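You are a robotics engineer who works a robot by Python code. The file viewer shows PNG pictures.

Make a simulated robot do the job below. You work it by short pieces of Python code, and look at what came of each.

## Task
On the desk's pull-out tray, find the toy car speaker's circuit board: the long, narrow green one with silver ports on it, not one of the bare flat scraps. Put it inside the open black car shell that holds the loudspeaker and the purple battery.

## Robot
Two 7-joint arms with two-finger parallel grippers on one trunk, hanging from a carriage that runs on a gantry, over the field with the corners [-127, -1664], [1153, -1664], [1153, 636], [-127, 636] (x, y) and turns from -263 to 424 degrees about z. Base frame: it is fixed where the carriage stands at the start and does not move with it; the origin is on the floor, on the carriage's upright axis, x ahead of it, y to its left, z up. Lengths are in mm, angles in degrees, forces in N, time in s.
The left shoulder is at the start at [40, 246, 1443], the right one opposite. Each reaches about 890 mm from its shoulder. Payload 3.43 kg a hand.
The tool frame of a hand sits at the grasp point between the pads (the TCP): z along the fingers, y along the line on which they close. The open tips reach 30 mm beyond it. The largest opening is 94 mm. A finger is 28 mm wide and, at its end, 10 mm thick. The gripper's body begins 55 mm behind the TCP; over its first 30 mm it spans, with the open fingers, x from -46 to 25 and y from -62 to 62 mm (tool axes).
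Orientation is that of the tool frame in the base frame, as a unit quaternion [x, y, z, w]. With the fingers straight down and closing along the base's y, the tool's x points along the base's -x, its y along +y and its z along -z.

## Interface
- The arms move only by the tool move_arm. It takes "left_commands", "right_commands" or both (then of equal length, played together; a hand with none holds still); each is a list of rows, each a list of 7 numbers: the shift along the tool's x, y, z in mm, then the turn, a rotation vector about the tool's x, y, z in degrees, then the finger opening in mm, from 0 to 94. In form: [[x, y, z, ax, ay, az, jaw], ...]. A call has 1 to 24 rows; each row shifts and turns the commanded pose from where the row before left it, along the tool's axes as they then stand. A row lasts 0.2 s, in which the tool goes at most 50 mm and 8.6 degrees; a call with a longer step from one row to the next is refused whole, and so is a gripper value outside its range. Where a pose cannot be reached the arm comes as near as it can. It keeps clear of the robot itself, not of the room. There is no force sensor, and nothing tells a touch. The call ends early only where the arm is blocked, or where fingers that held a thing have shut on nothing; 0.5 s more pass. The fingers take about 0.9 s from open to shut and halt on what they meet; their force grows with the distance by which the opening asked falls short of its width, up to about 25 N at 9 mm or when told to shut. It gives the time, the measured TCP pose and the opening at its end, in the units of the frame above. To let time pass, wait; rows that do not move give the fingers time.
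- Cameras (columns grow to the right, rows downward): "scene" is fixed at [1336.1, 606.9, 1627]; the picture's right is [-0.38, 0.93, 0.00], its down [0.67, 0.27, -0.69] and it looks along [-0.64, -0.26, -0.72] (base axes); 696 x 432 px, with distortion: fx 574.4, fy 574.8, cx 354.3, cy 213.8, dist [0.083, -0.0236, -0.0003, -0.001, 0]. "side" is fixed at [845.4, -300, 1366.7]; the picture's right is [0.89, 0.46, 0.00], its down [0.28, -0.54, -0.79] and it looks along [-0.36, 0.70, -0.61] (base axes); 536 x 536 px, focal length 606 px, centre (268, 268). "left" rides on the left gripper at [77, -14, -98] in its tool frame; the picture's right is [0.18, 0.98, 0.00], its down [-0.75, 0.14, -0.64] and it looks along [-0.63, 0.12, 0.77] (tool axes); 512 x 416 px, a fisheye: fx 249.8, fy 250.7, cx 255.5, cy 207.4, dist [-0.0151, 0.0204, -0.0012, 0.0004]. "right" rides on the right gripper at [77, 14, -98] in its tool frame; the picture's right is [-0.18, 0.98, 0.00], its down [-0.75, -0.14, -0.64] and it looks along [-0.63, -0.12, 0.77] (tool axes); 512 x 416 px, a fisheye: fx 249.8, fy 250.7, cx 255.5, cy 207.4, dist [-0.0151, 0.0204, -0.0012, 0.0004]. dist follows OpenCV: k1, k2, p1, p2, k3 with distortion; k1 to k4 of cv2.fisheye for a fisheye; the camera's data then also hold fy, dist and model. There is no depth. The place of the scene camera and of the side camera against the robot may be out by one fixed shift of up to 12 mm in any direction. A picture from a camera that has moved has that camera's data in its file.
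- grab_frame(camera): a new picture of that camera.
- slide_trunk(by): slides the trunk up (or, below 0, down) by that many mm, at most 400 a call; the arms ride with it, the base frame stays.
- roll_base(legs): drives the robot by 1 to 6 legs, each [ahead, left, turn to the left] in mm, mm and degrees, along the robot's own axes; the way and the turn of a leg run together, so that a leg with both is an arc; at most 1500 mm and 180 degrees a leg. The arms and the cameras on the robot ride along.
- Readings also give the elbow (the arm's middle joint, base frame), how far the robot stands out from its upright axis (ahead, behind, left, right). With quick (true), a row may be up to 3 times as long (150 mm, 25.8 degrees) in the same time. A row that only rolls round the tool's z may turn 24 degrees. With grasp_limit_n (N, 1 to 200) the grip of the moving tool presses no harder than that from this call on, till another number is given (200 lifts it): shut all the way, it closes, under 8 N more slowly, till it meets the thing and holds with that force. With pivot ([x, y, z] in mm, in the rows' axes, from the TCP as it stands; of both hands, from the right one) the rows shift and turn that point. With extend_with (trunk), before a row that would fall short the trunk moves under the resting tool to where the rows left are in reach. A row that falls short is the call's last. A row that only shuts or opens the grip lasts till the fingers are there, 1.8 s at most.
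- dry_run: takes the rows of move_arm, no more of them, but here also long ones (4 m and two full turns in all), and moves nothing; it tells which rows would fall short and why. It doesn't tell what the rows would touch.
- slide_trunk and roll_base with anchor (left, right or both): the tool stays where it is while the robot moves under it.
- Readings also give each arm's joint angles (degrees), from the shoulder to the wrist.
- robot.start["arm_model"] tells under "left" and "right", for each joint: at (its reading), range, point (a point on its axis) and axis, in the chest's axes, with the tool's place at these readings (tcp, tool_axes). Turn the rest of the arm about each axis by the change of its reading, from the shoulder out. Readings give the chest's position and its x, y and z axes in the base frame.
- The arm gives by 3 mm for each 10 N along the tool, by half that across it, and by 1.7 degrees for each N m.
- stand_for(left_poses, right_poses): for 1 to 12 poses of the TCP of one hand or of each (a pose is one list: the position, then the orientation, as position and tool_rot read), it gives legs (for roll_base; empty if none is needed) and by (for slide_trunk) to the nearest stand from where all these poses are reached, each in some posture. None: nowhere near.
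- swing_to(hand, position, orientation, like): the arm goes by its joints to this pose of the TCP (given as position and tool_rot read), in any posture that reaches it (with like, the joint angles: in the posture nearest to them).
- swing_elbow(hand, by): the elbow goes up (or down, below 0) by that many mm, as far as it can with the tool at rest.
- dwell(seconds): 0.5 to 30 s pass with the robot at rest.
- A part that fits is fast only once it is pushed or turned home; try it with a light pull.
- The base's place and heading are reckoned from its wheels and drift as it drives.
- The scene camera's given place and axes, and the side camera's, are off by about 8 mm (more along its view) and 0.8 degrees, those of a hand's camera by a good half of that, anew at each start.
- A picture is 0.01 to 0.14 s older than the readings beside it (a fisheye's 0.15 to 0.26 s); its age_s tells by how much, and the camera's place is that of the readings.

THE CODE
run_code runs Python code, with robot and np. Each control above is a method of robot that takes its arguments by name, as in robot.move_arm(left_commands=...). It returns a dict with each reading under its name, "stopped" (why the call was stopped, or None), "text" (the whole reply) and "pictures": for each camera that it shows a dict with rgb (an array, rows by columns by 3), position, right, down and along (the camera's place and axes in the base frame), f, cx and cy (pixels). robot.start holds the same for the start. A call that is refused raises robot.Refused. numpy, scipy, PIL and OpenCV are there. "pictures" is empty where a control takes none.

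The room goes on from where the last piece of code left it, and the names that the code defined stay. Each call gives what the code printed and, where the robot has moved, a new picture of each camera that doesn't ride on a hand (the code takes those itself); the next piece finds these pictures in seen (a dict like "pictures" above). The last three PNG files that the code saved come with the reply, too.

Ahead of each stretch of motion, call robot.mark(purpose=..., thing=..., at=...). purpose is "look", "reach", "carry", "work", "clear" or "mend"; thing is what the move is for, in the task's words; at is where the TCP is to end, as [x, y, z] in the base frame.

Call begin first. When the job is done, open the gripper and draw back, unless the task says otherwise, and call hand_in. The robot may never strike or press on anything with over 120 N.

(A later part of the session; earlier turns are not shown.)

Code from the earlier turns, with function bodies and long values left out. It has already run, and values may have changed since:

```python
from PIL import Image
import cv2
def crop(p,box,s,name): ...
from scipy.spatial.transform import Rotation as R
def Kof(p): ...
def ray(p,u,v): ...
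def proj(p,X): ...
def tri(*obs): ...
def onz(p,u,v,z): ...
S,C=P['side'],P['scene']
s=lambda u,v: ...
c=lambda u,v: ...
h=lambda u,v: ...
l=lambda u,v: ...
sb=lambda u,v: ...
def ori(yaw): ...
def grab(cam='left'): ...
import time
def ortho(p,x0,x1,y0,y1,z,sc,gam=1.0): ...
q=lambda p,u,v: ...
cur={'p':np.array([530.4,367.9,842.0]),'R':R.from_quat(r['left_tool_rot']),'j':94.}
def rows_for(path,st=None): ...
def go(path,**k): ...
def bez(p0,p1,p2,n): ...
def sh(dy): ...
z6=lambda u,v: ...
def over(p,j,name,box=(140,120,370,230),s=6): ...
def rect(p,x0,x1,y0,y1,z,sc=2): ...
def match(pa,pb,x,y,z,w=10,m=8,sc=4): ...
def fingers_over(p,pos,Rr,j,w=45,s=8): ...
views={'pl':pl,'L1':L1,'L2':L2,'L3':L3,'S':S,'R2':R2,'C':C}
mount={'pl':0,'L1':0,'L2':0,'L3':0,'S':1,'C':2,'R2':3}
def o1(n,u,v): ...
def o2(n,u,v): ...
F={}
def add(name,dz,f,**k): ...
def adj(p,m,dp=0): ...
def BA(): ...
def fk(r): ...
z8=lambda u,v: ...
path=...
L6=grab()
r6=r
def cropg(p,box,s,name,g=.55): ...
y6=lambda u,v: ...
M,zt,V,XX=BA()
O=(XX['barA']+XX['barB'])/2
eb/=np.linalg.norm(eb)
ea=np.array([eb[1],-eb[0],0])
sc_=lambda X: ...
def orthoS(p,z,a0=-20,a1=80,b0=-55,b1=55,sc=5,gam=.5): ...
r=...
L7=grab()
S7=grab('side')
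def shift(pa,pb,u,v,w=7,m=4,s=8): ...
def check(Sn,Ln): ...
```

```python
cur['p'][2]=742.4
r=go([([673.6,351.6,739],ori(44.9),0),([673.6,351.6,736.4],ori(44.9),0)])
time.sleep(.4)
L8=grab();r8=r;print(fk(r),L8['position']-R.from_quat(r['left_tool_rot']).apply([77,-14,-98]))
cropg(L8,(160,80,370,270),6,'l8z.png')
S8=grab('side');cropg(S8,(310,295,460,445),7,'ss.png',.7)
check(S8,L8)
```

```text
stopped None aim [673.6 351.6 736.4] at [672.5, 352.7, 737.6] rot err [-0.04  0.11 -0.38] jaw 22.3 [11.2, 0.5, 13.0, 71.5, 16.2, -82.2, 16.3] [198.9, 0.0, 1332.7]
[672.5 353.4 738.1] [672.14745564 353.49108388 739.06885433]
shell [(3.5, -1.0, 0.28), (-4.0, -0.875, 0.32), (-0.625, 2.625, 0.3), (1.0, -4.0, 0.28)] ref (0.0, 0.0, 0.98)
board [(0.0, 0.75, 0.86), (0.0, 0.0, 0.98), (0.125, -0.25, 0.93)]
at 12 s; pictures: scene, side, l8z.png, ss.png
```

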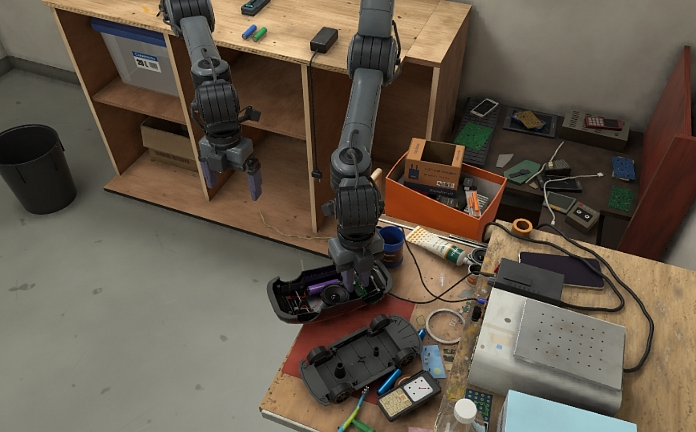

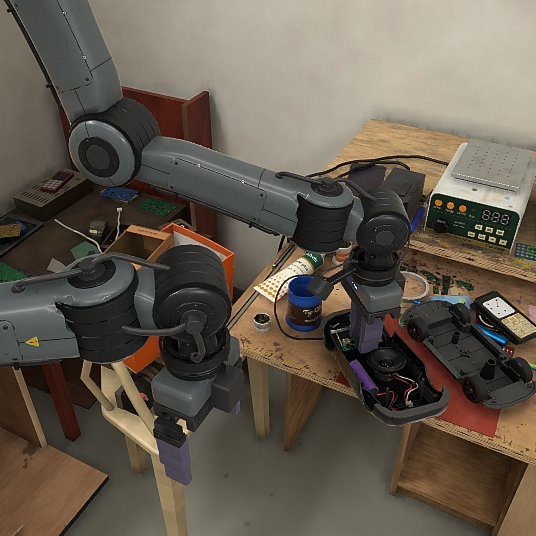

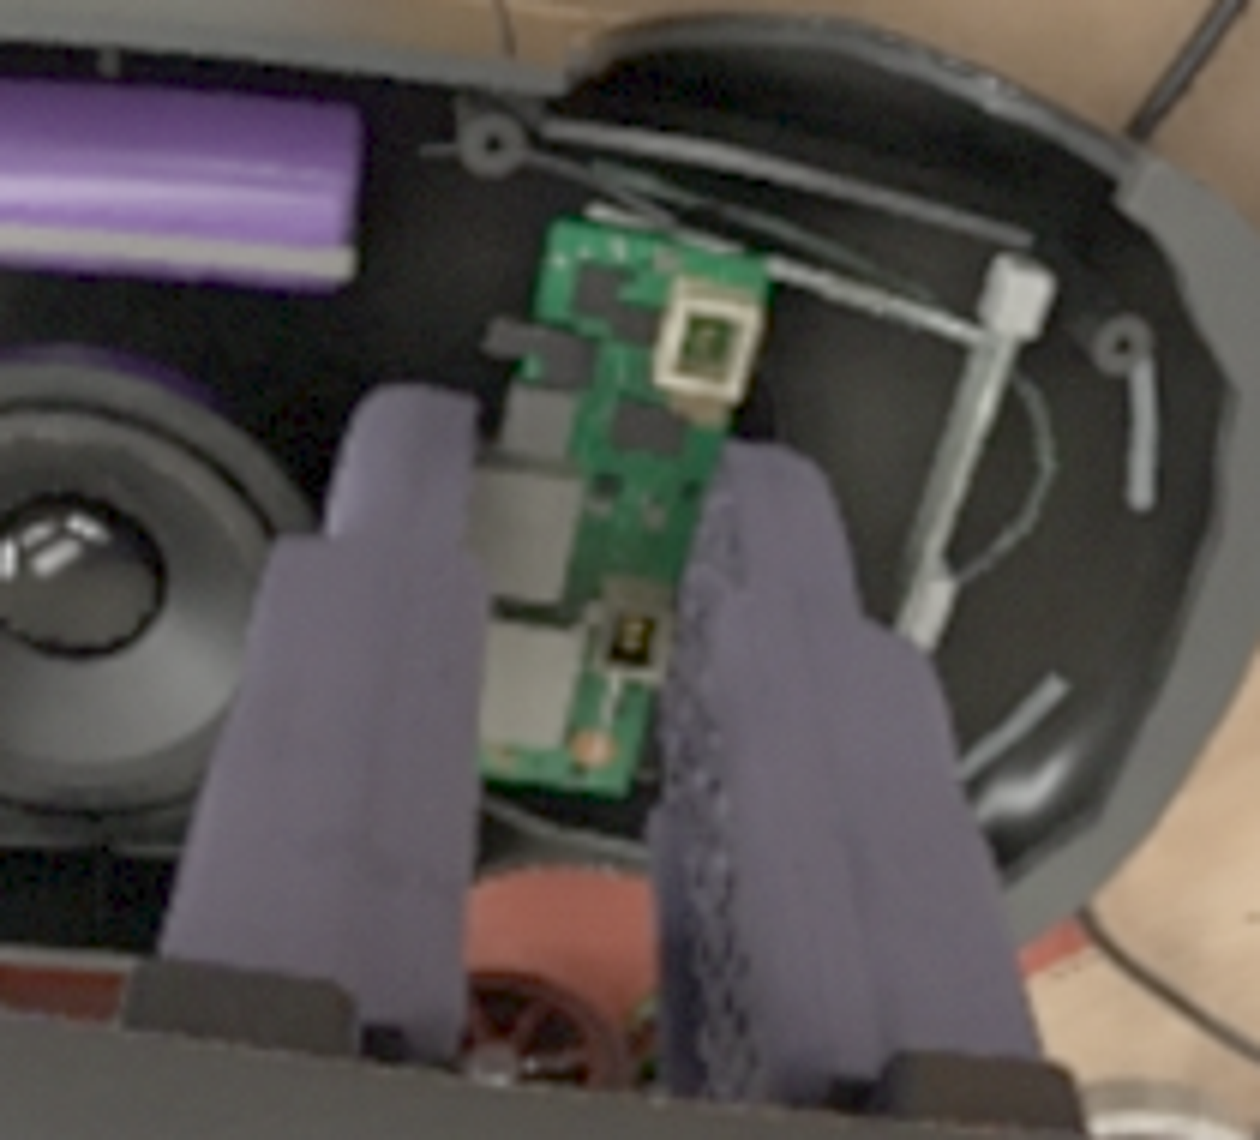

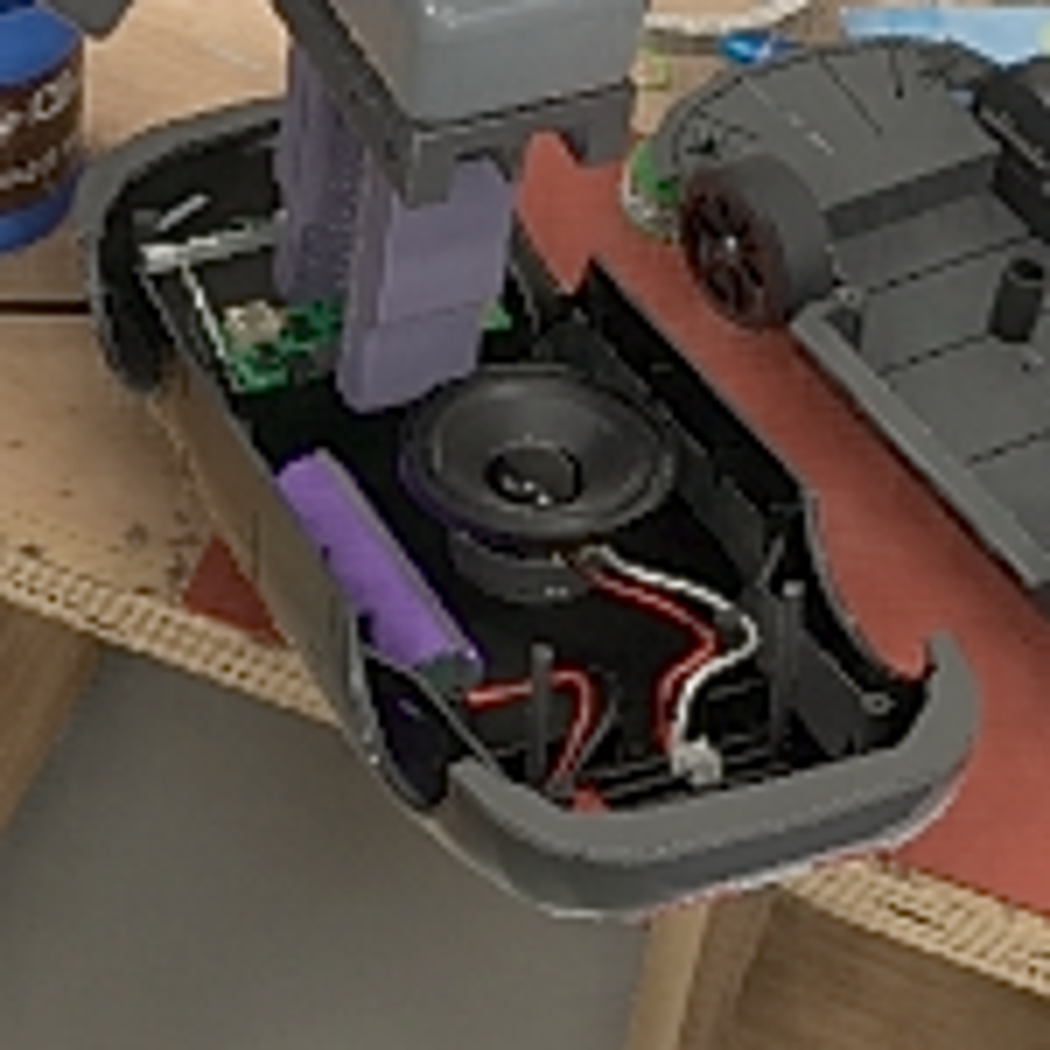

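```python
robot.mark(purpose='mend',thing="the open black car shell",at=[673.6,351.6,742.2])
r=go([([673.6,351.6,z],ori(44.9),0) for z in (737.6,738.8,739.9,740.8,741.6,742.2)])
time.sleep(.4)
L9=grab();r9=r;print(fk(r),L9['position']-R.from_quat(r['left_tool_rot']).apply([77,-14,-98]))
cropg(L9,(160,80,370,270),6,'l9z.png')
S9=grab('side');cropg(S9,(310,295,460,445),7,'ss.png',.7)
check(S9,L9)
```

```text
stopped None aim [673.6 351.6 742.2] at [672.7, 352.0, 743.9] rot err [ 0.06  0.15 -0.38] jaw 22.3 [11.0, 0.4, 13.0, 72.3, 16.3, -83.1, 16.3] [199.2, -0.3, 1332.7]
[671.6 351.6 741.3] [671.02290883 351.70997164 743.98392971]
shell [(0.125, -0.25, 0.96), (0.0, -0.375, 0.96), (0.125, -0.5, 0.98), (-0.125, -0.375, 0.87)] ref (0.0, 0.0, 0.98)
board [(0.0, 0.5, 0.88), (0.0, 0.0, 0.98), (0.125, -0.25, 0.92)]
at 13 s; pictures: scene, side, l9z.png, ss.png
```

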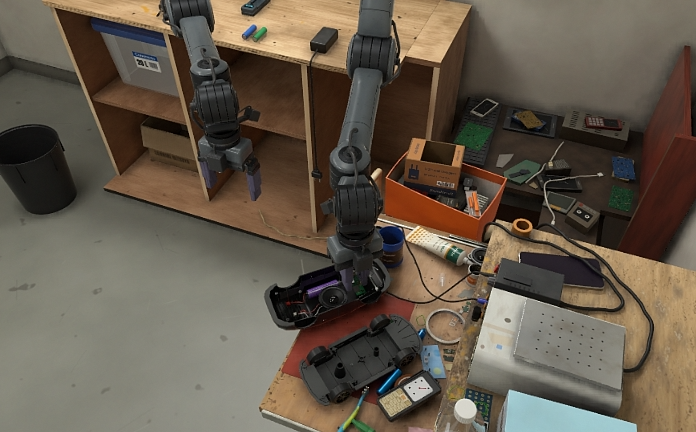

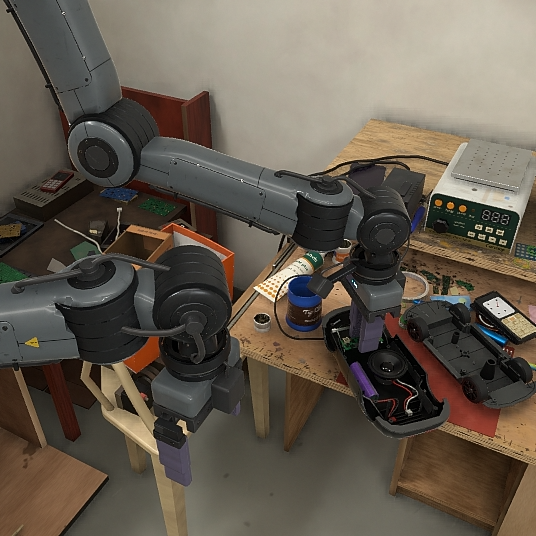

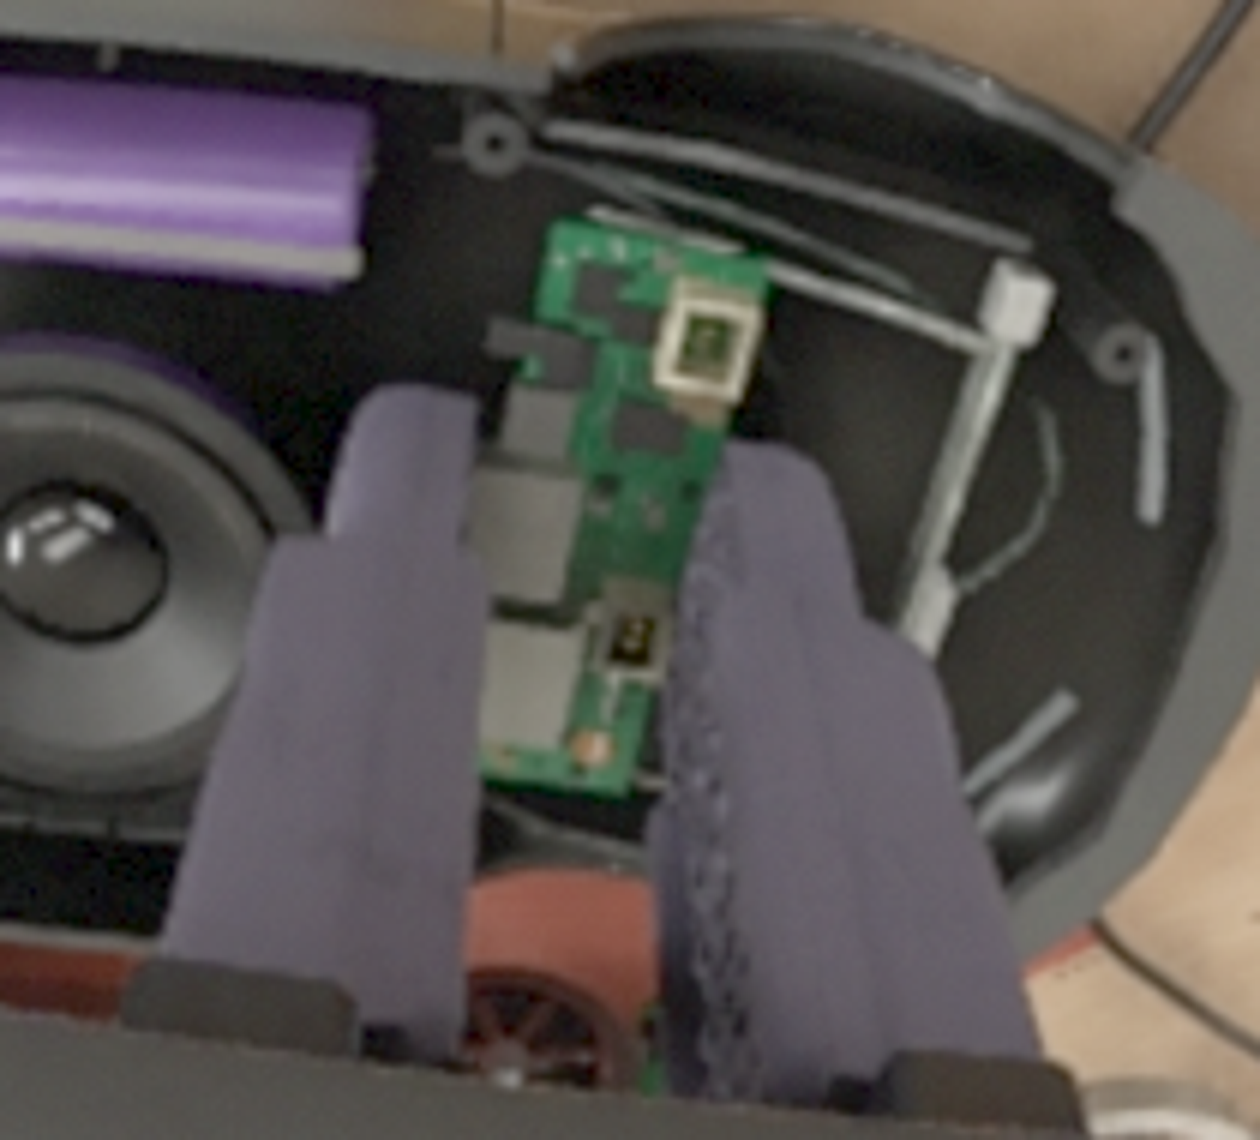

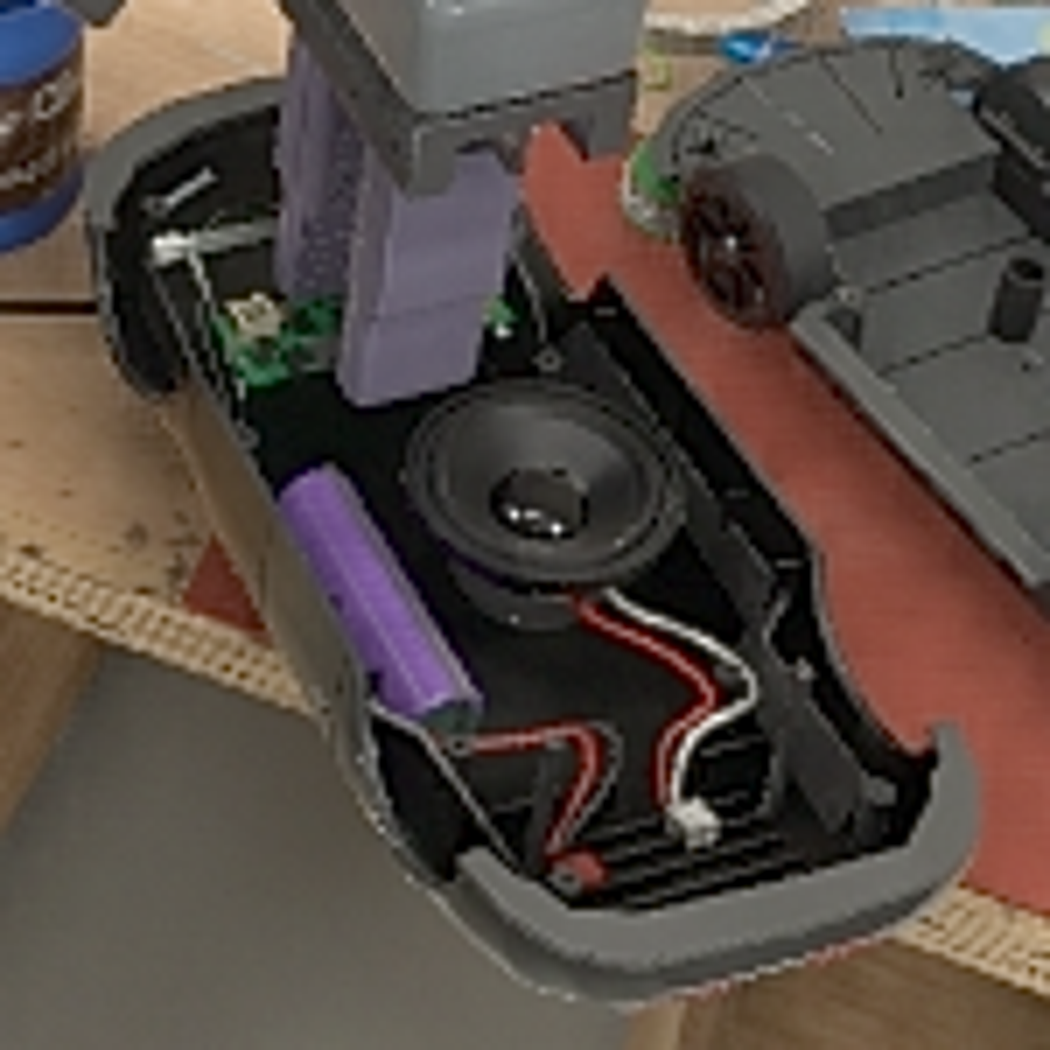

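```python
robot.mark(purpose='clear',thing="the toy car speaker's circuit board",at=[673.6,351.6,850])
Y=ori(44.9)
r=go([([673.6,351.6,742.2],Y,28),([673.6,351.6,742.2],Y,28),([673.6,351.6,747],Y,28),([673.6,351.6,760],Y,28),([673.6,351.6,782],Y,28),([673.6,351.6,808],Y,50),([673.6,351.6,834],Y,74),([673.6,351.6,850],Y,94)])
time.sleep(.6)
L10=grab()
cropg(L10,(60,10,370,210),4,'l10z.png',.7)
S10=grab('side');cropg(S10,(310,295,460,445),7,'ss.png',.7)
C10=grab('scene');cropg(C10,(255,215,415,340),7,'cc.png',.7)
check(S10,L10)
```

```text
stopped None aim [673.6 351.6 850. ] at [674.9, 351.9, 848.9] rot err [-0.09  0.21 -0.38] jaw 94.0 [9.2, 4.7, 7.7, 90.5, 18.8, -101.0, 18.4] [199.0, -0.3, 1332.7]
shell [(0.0, 0.0, 0.94), (-0.125, -0.125, 0.97), (0.125, -0.25, 0.98), (-0.125, -0.125, 0.89)] ref (0.0, 0.0, 0.98)
board [(2.625, -3.75, 0.46), (0.0, -4.0, 0.2), (0.125, -2.875, -0.01)]
at 16 s; pictures: scene, side, l10z.png, ss.png, cc.png
```

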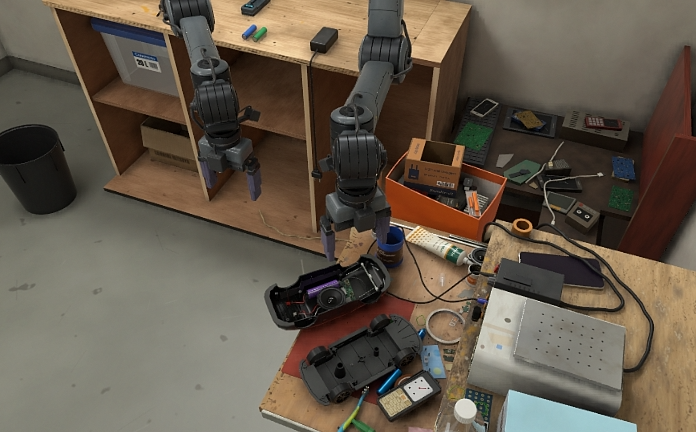

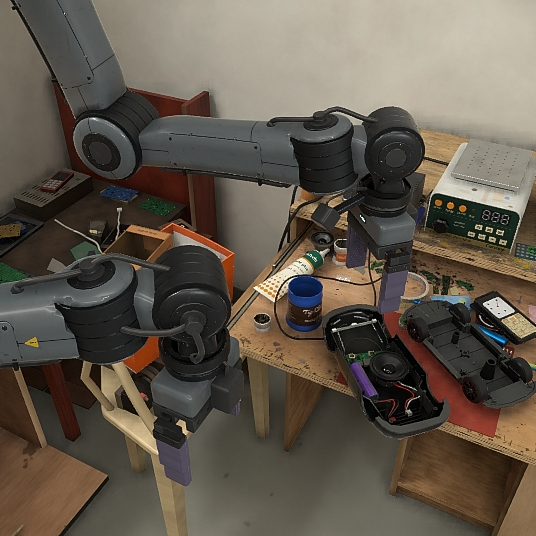

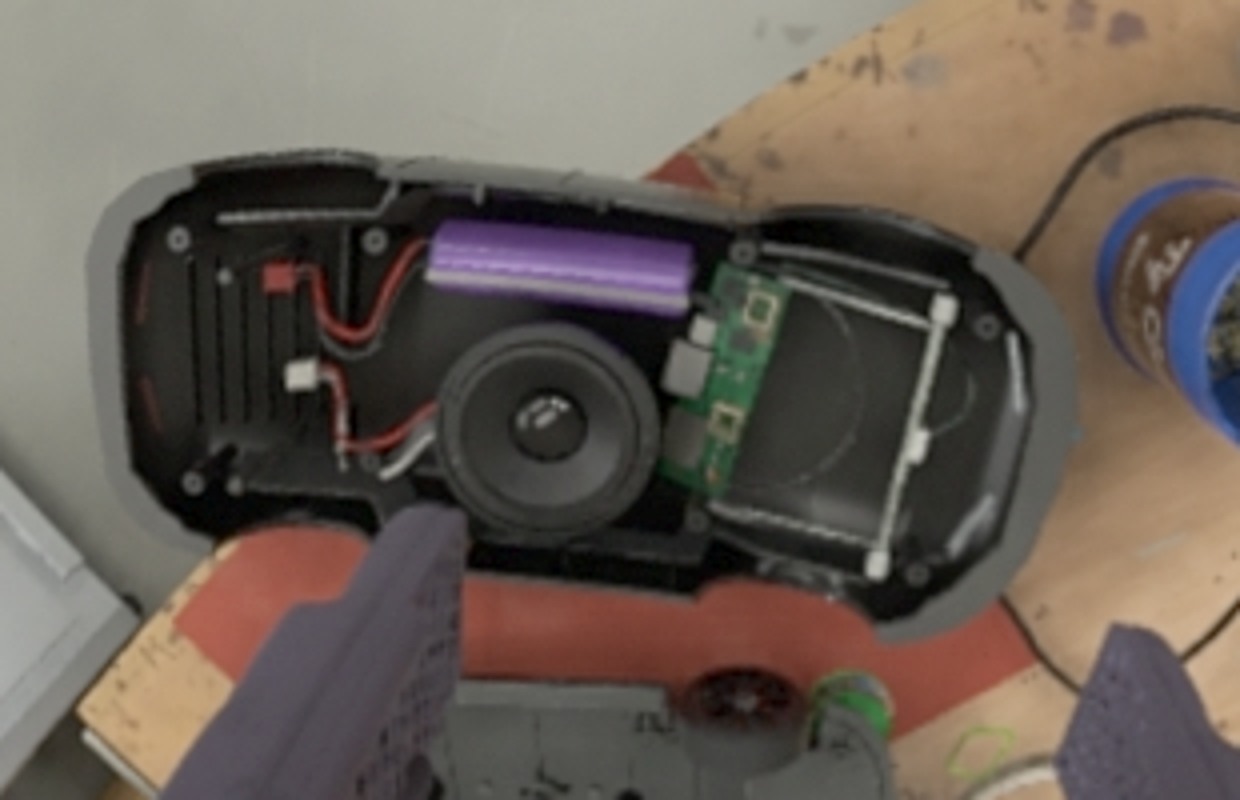

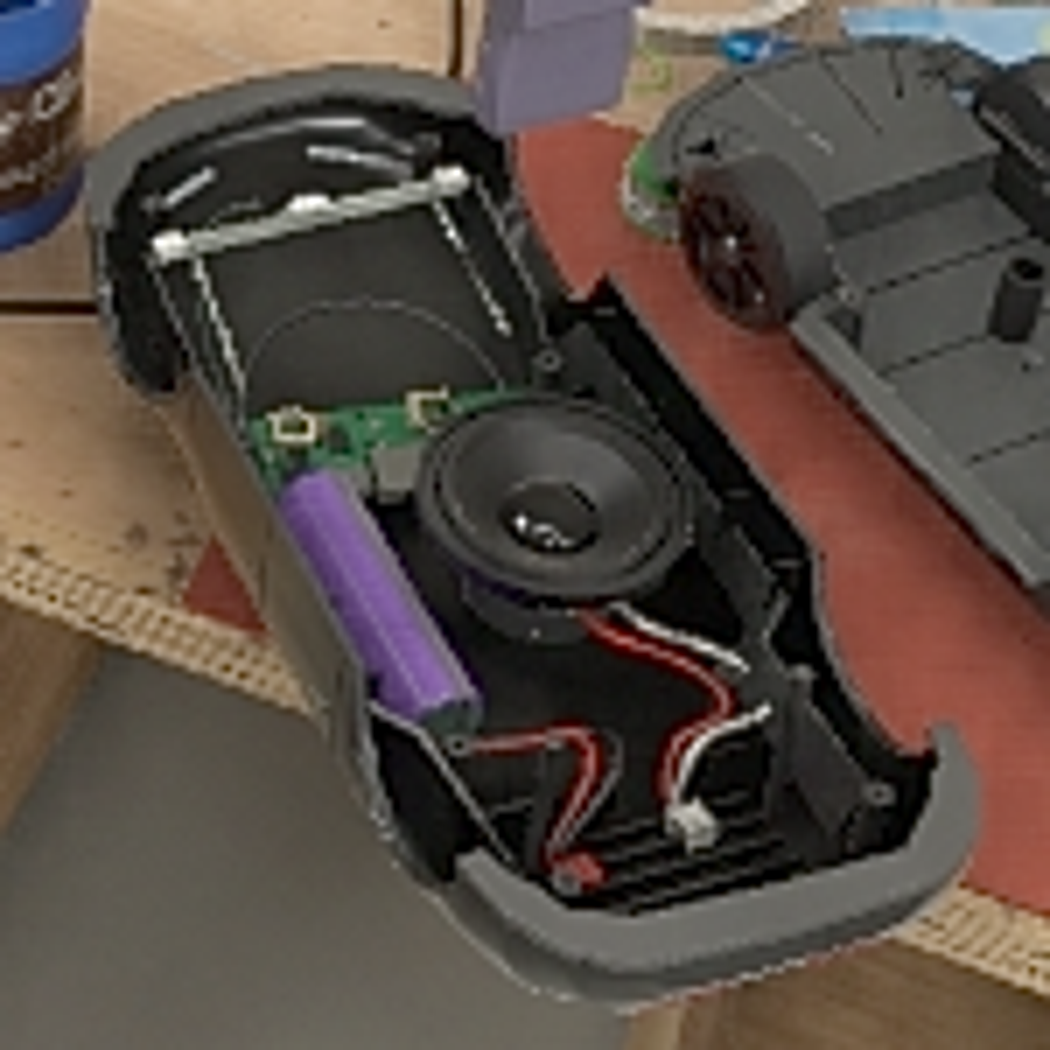

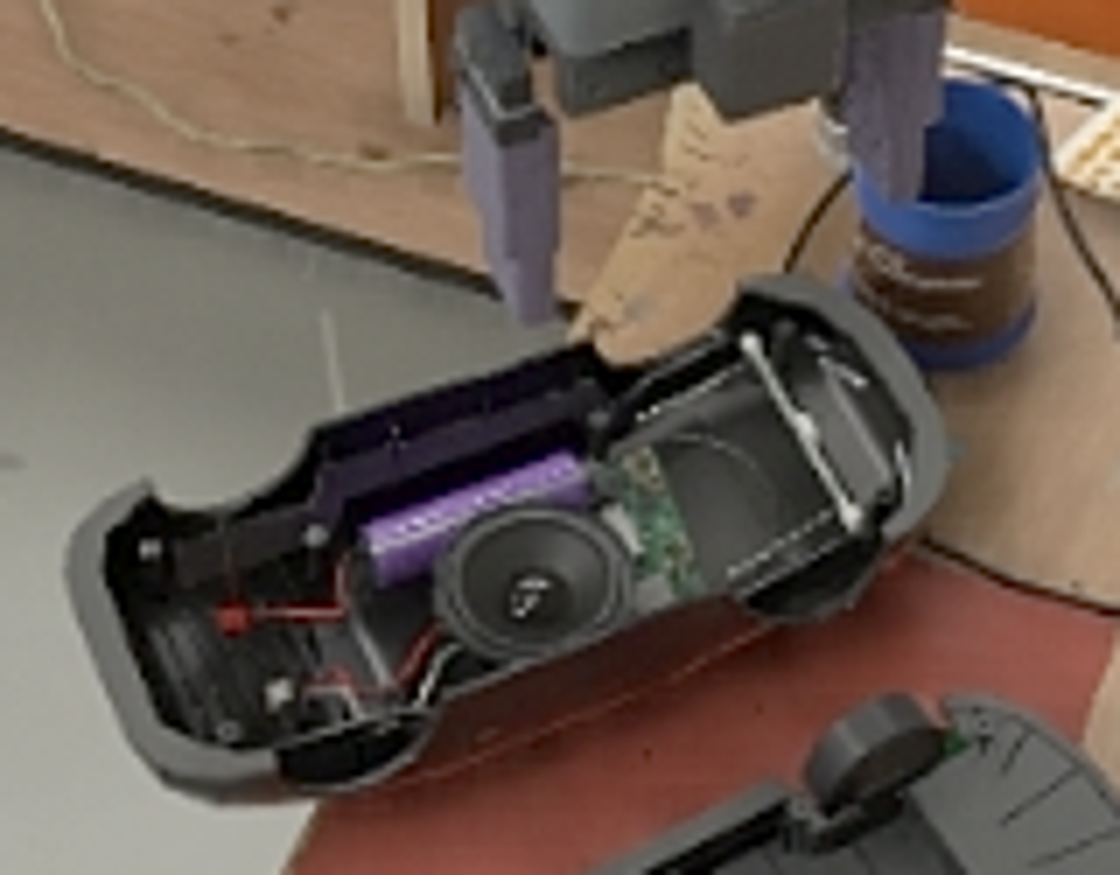

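```python
time.sleep(1.5)
L11=grab();S11=grab('side')
print(shift(L10,L11,250,88),shift(L10,L11,241,116),shift(L10,L11,197,116),shift(S10,S11,352,356),shift(S,S11,409,413))
V10=adj(L10,M[0])
for a,b in [((760,311),(293,425)),((725,421),(429,405))]:
    X,e=tri((V10,60+a[0]/4-.5,10+a[1]/4-.5),(V['S'],310+b[0]/7-.5,295+b[1]/7-.5));print(X,sc_(X),e)
Image.fromarray(np.hstack([np.asarray(p['rgb'],np.uint8)[200:460,210:536] for p in(S,S11)])).resize((1630,650),Image.BICUBIC).save('cmp.png')
```

```text
(0.0, 0.0, 1.0) (0.0, 0.0, 1.0) (0.0, 0.0, 1.0) (0.0, 0.0, 1.0) (0.0, 0.0, 0.94)
[664.3 330.3 695.1] [ 39.8 -21.4 695.1] [0.1, 0.1]
[688.4 349.6 694.9] [ 43.2   9.2 694.9] [0.0, 0.0]
at 16 s; pictures: cmp.png
```

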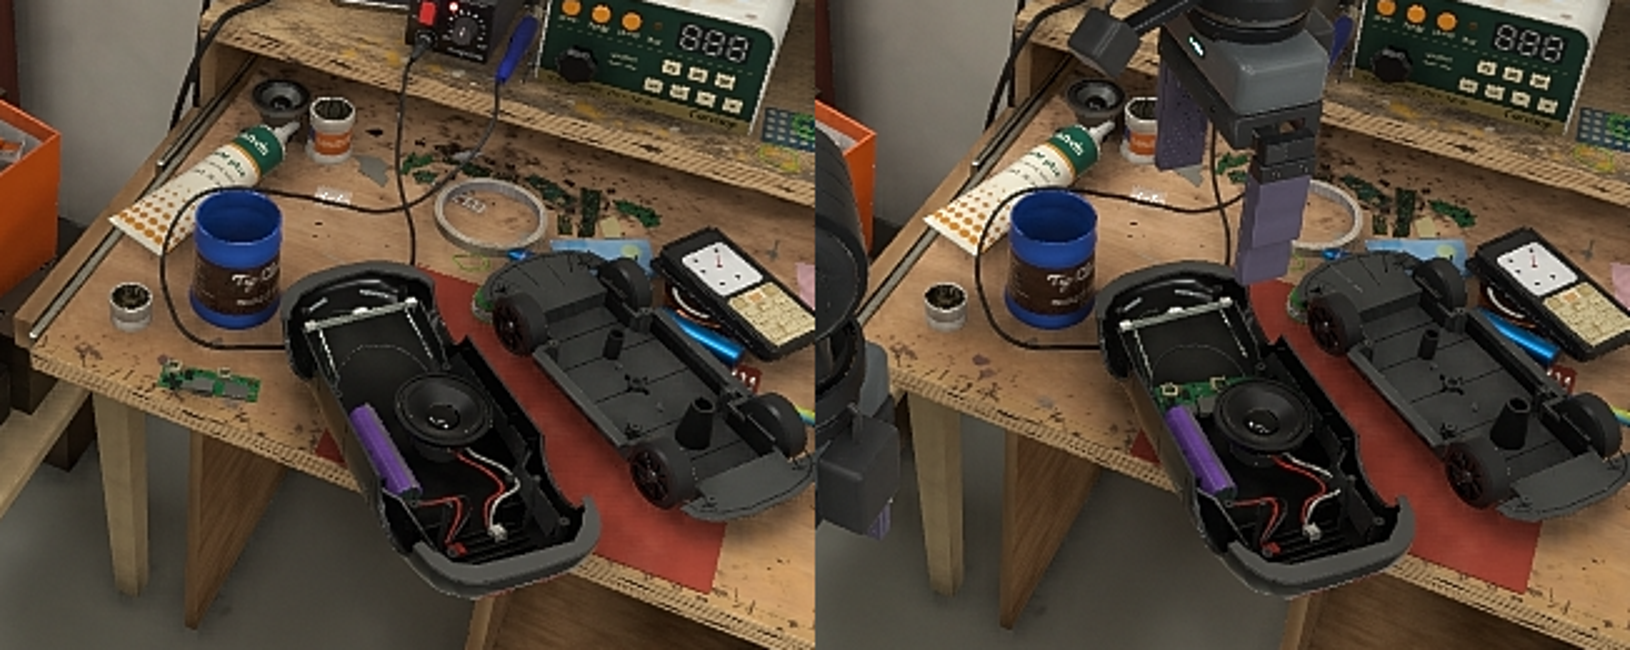

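Request:
hand_in()

```text
Handed in.
```

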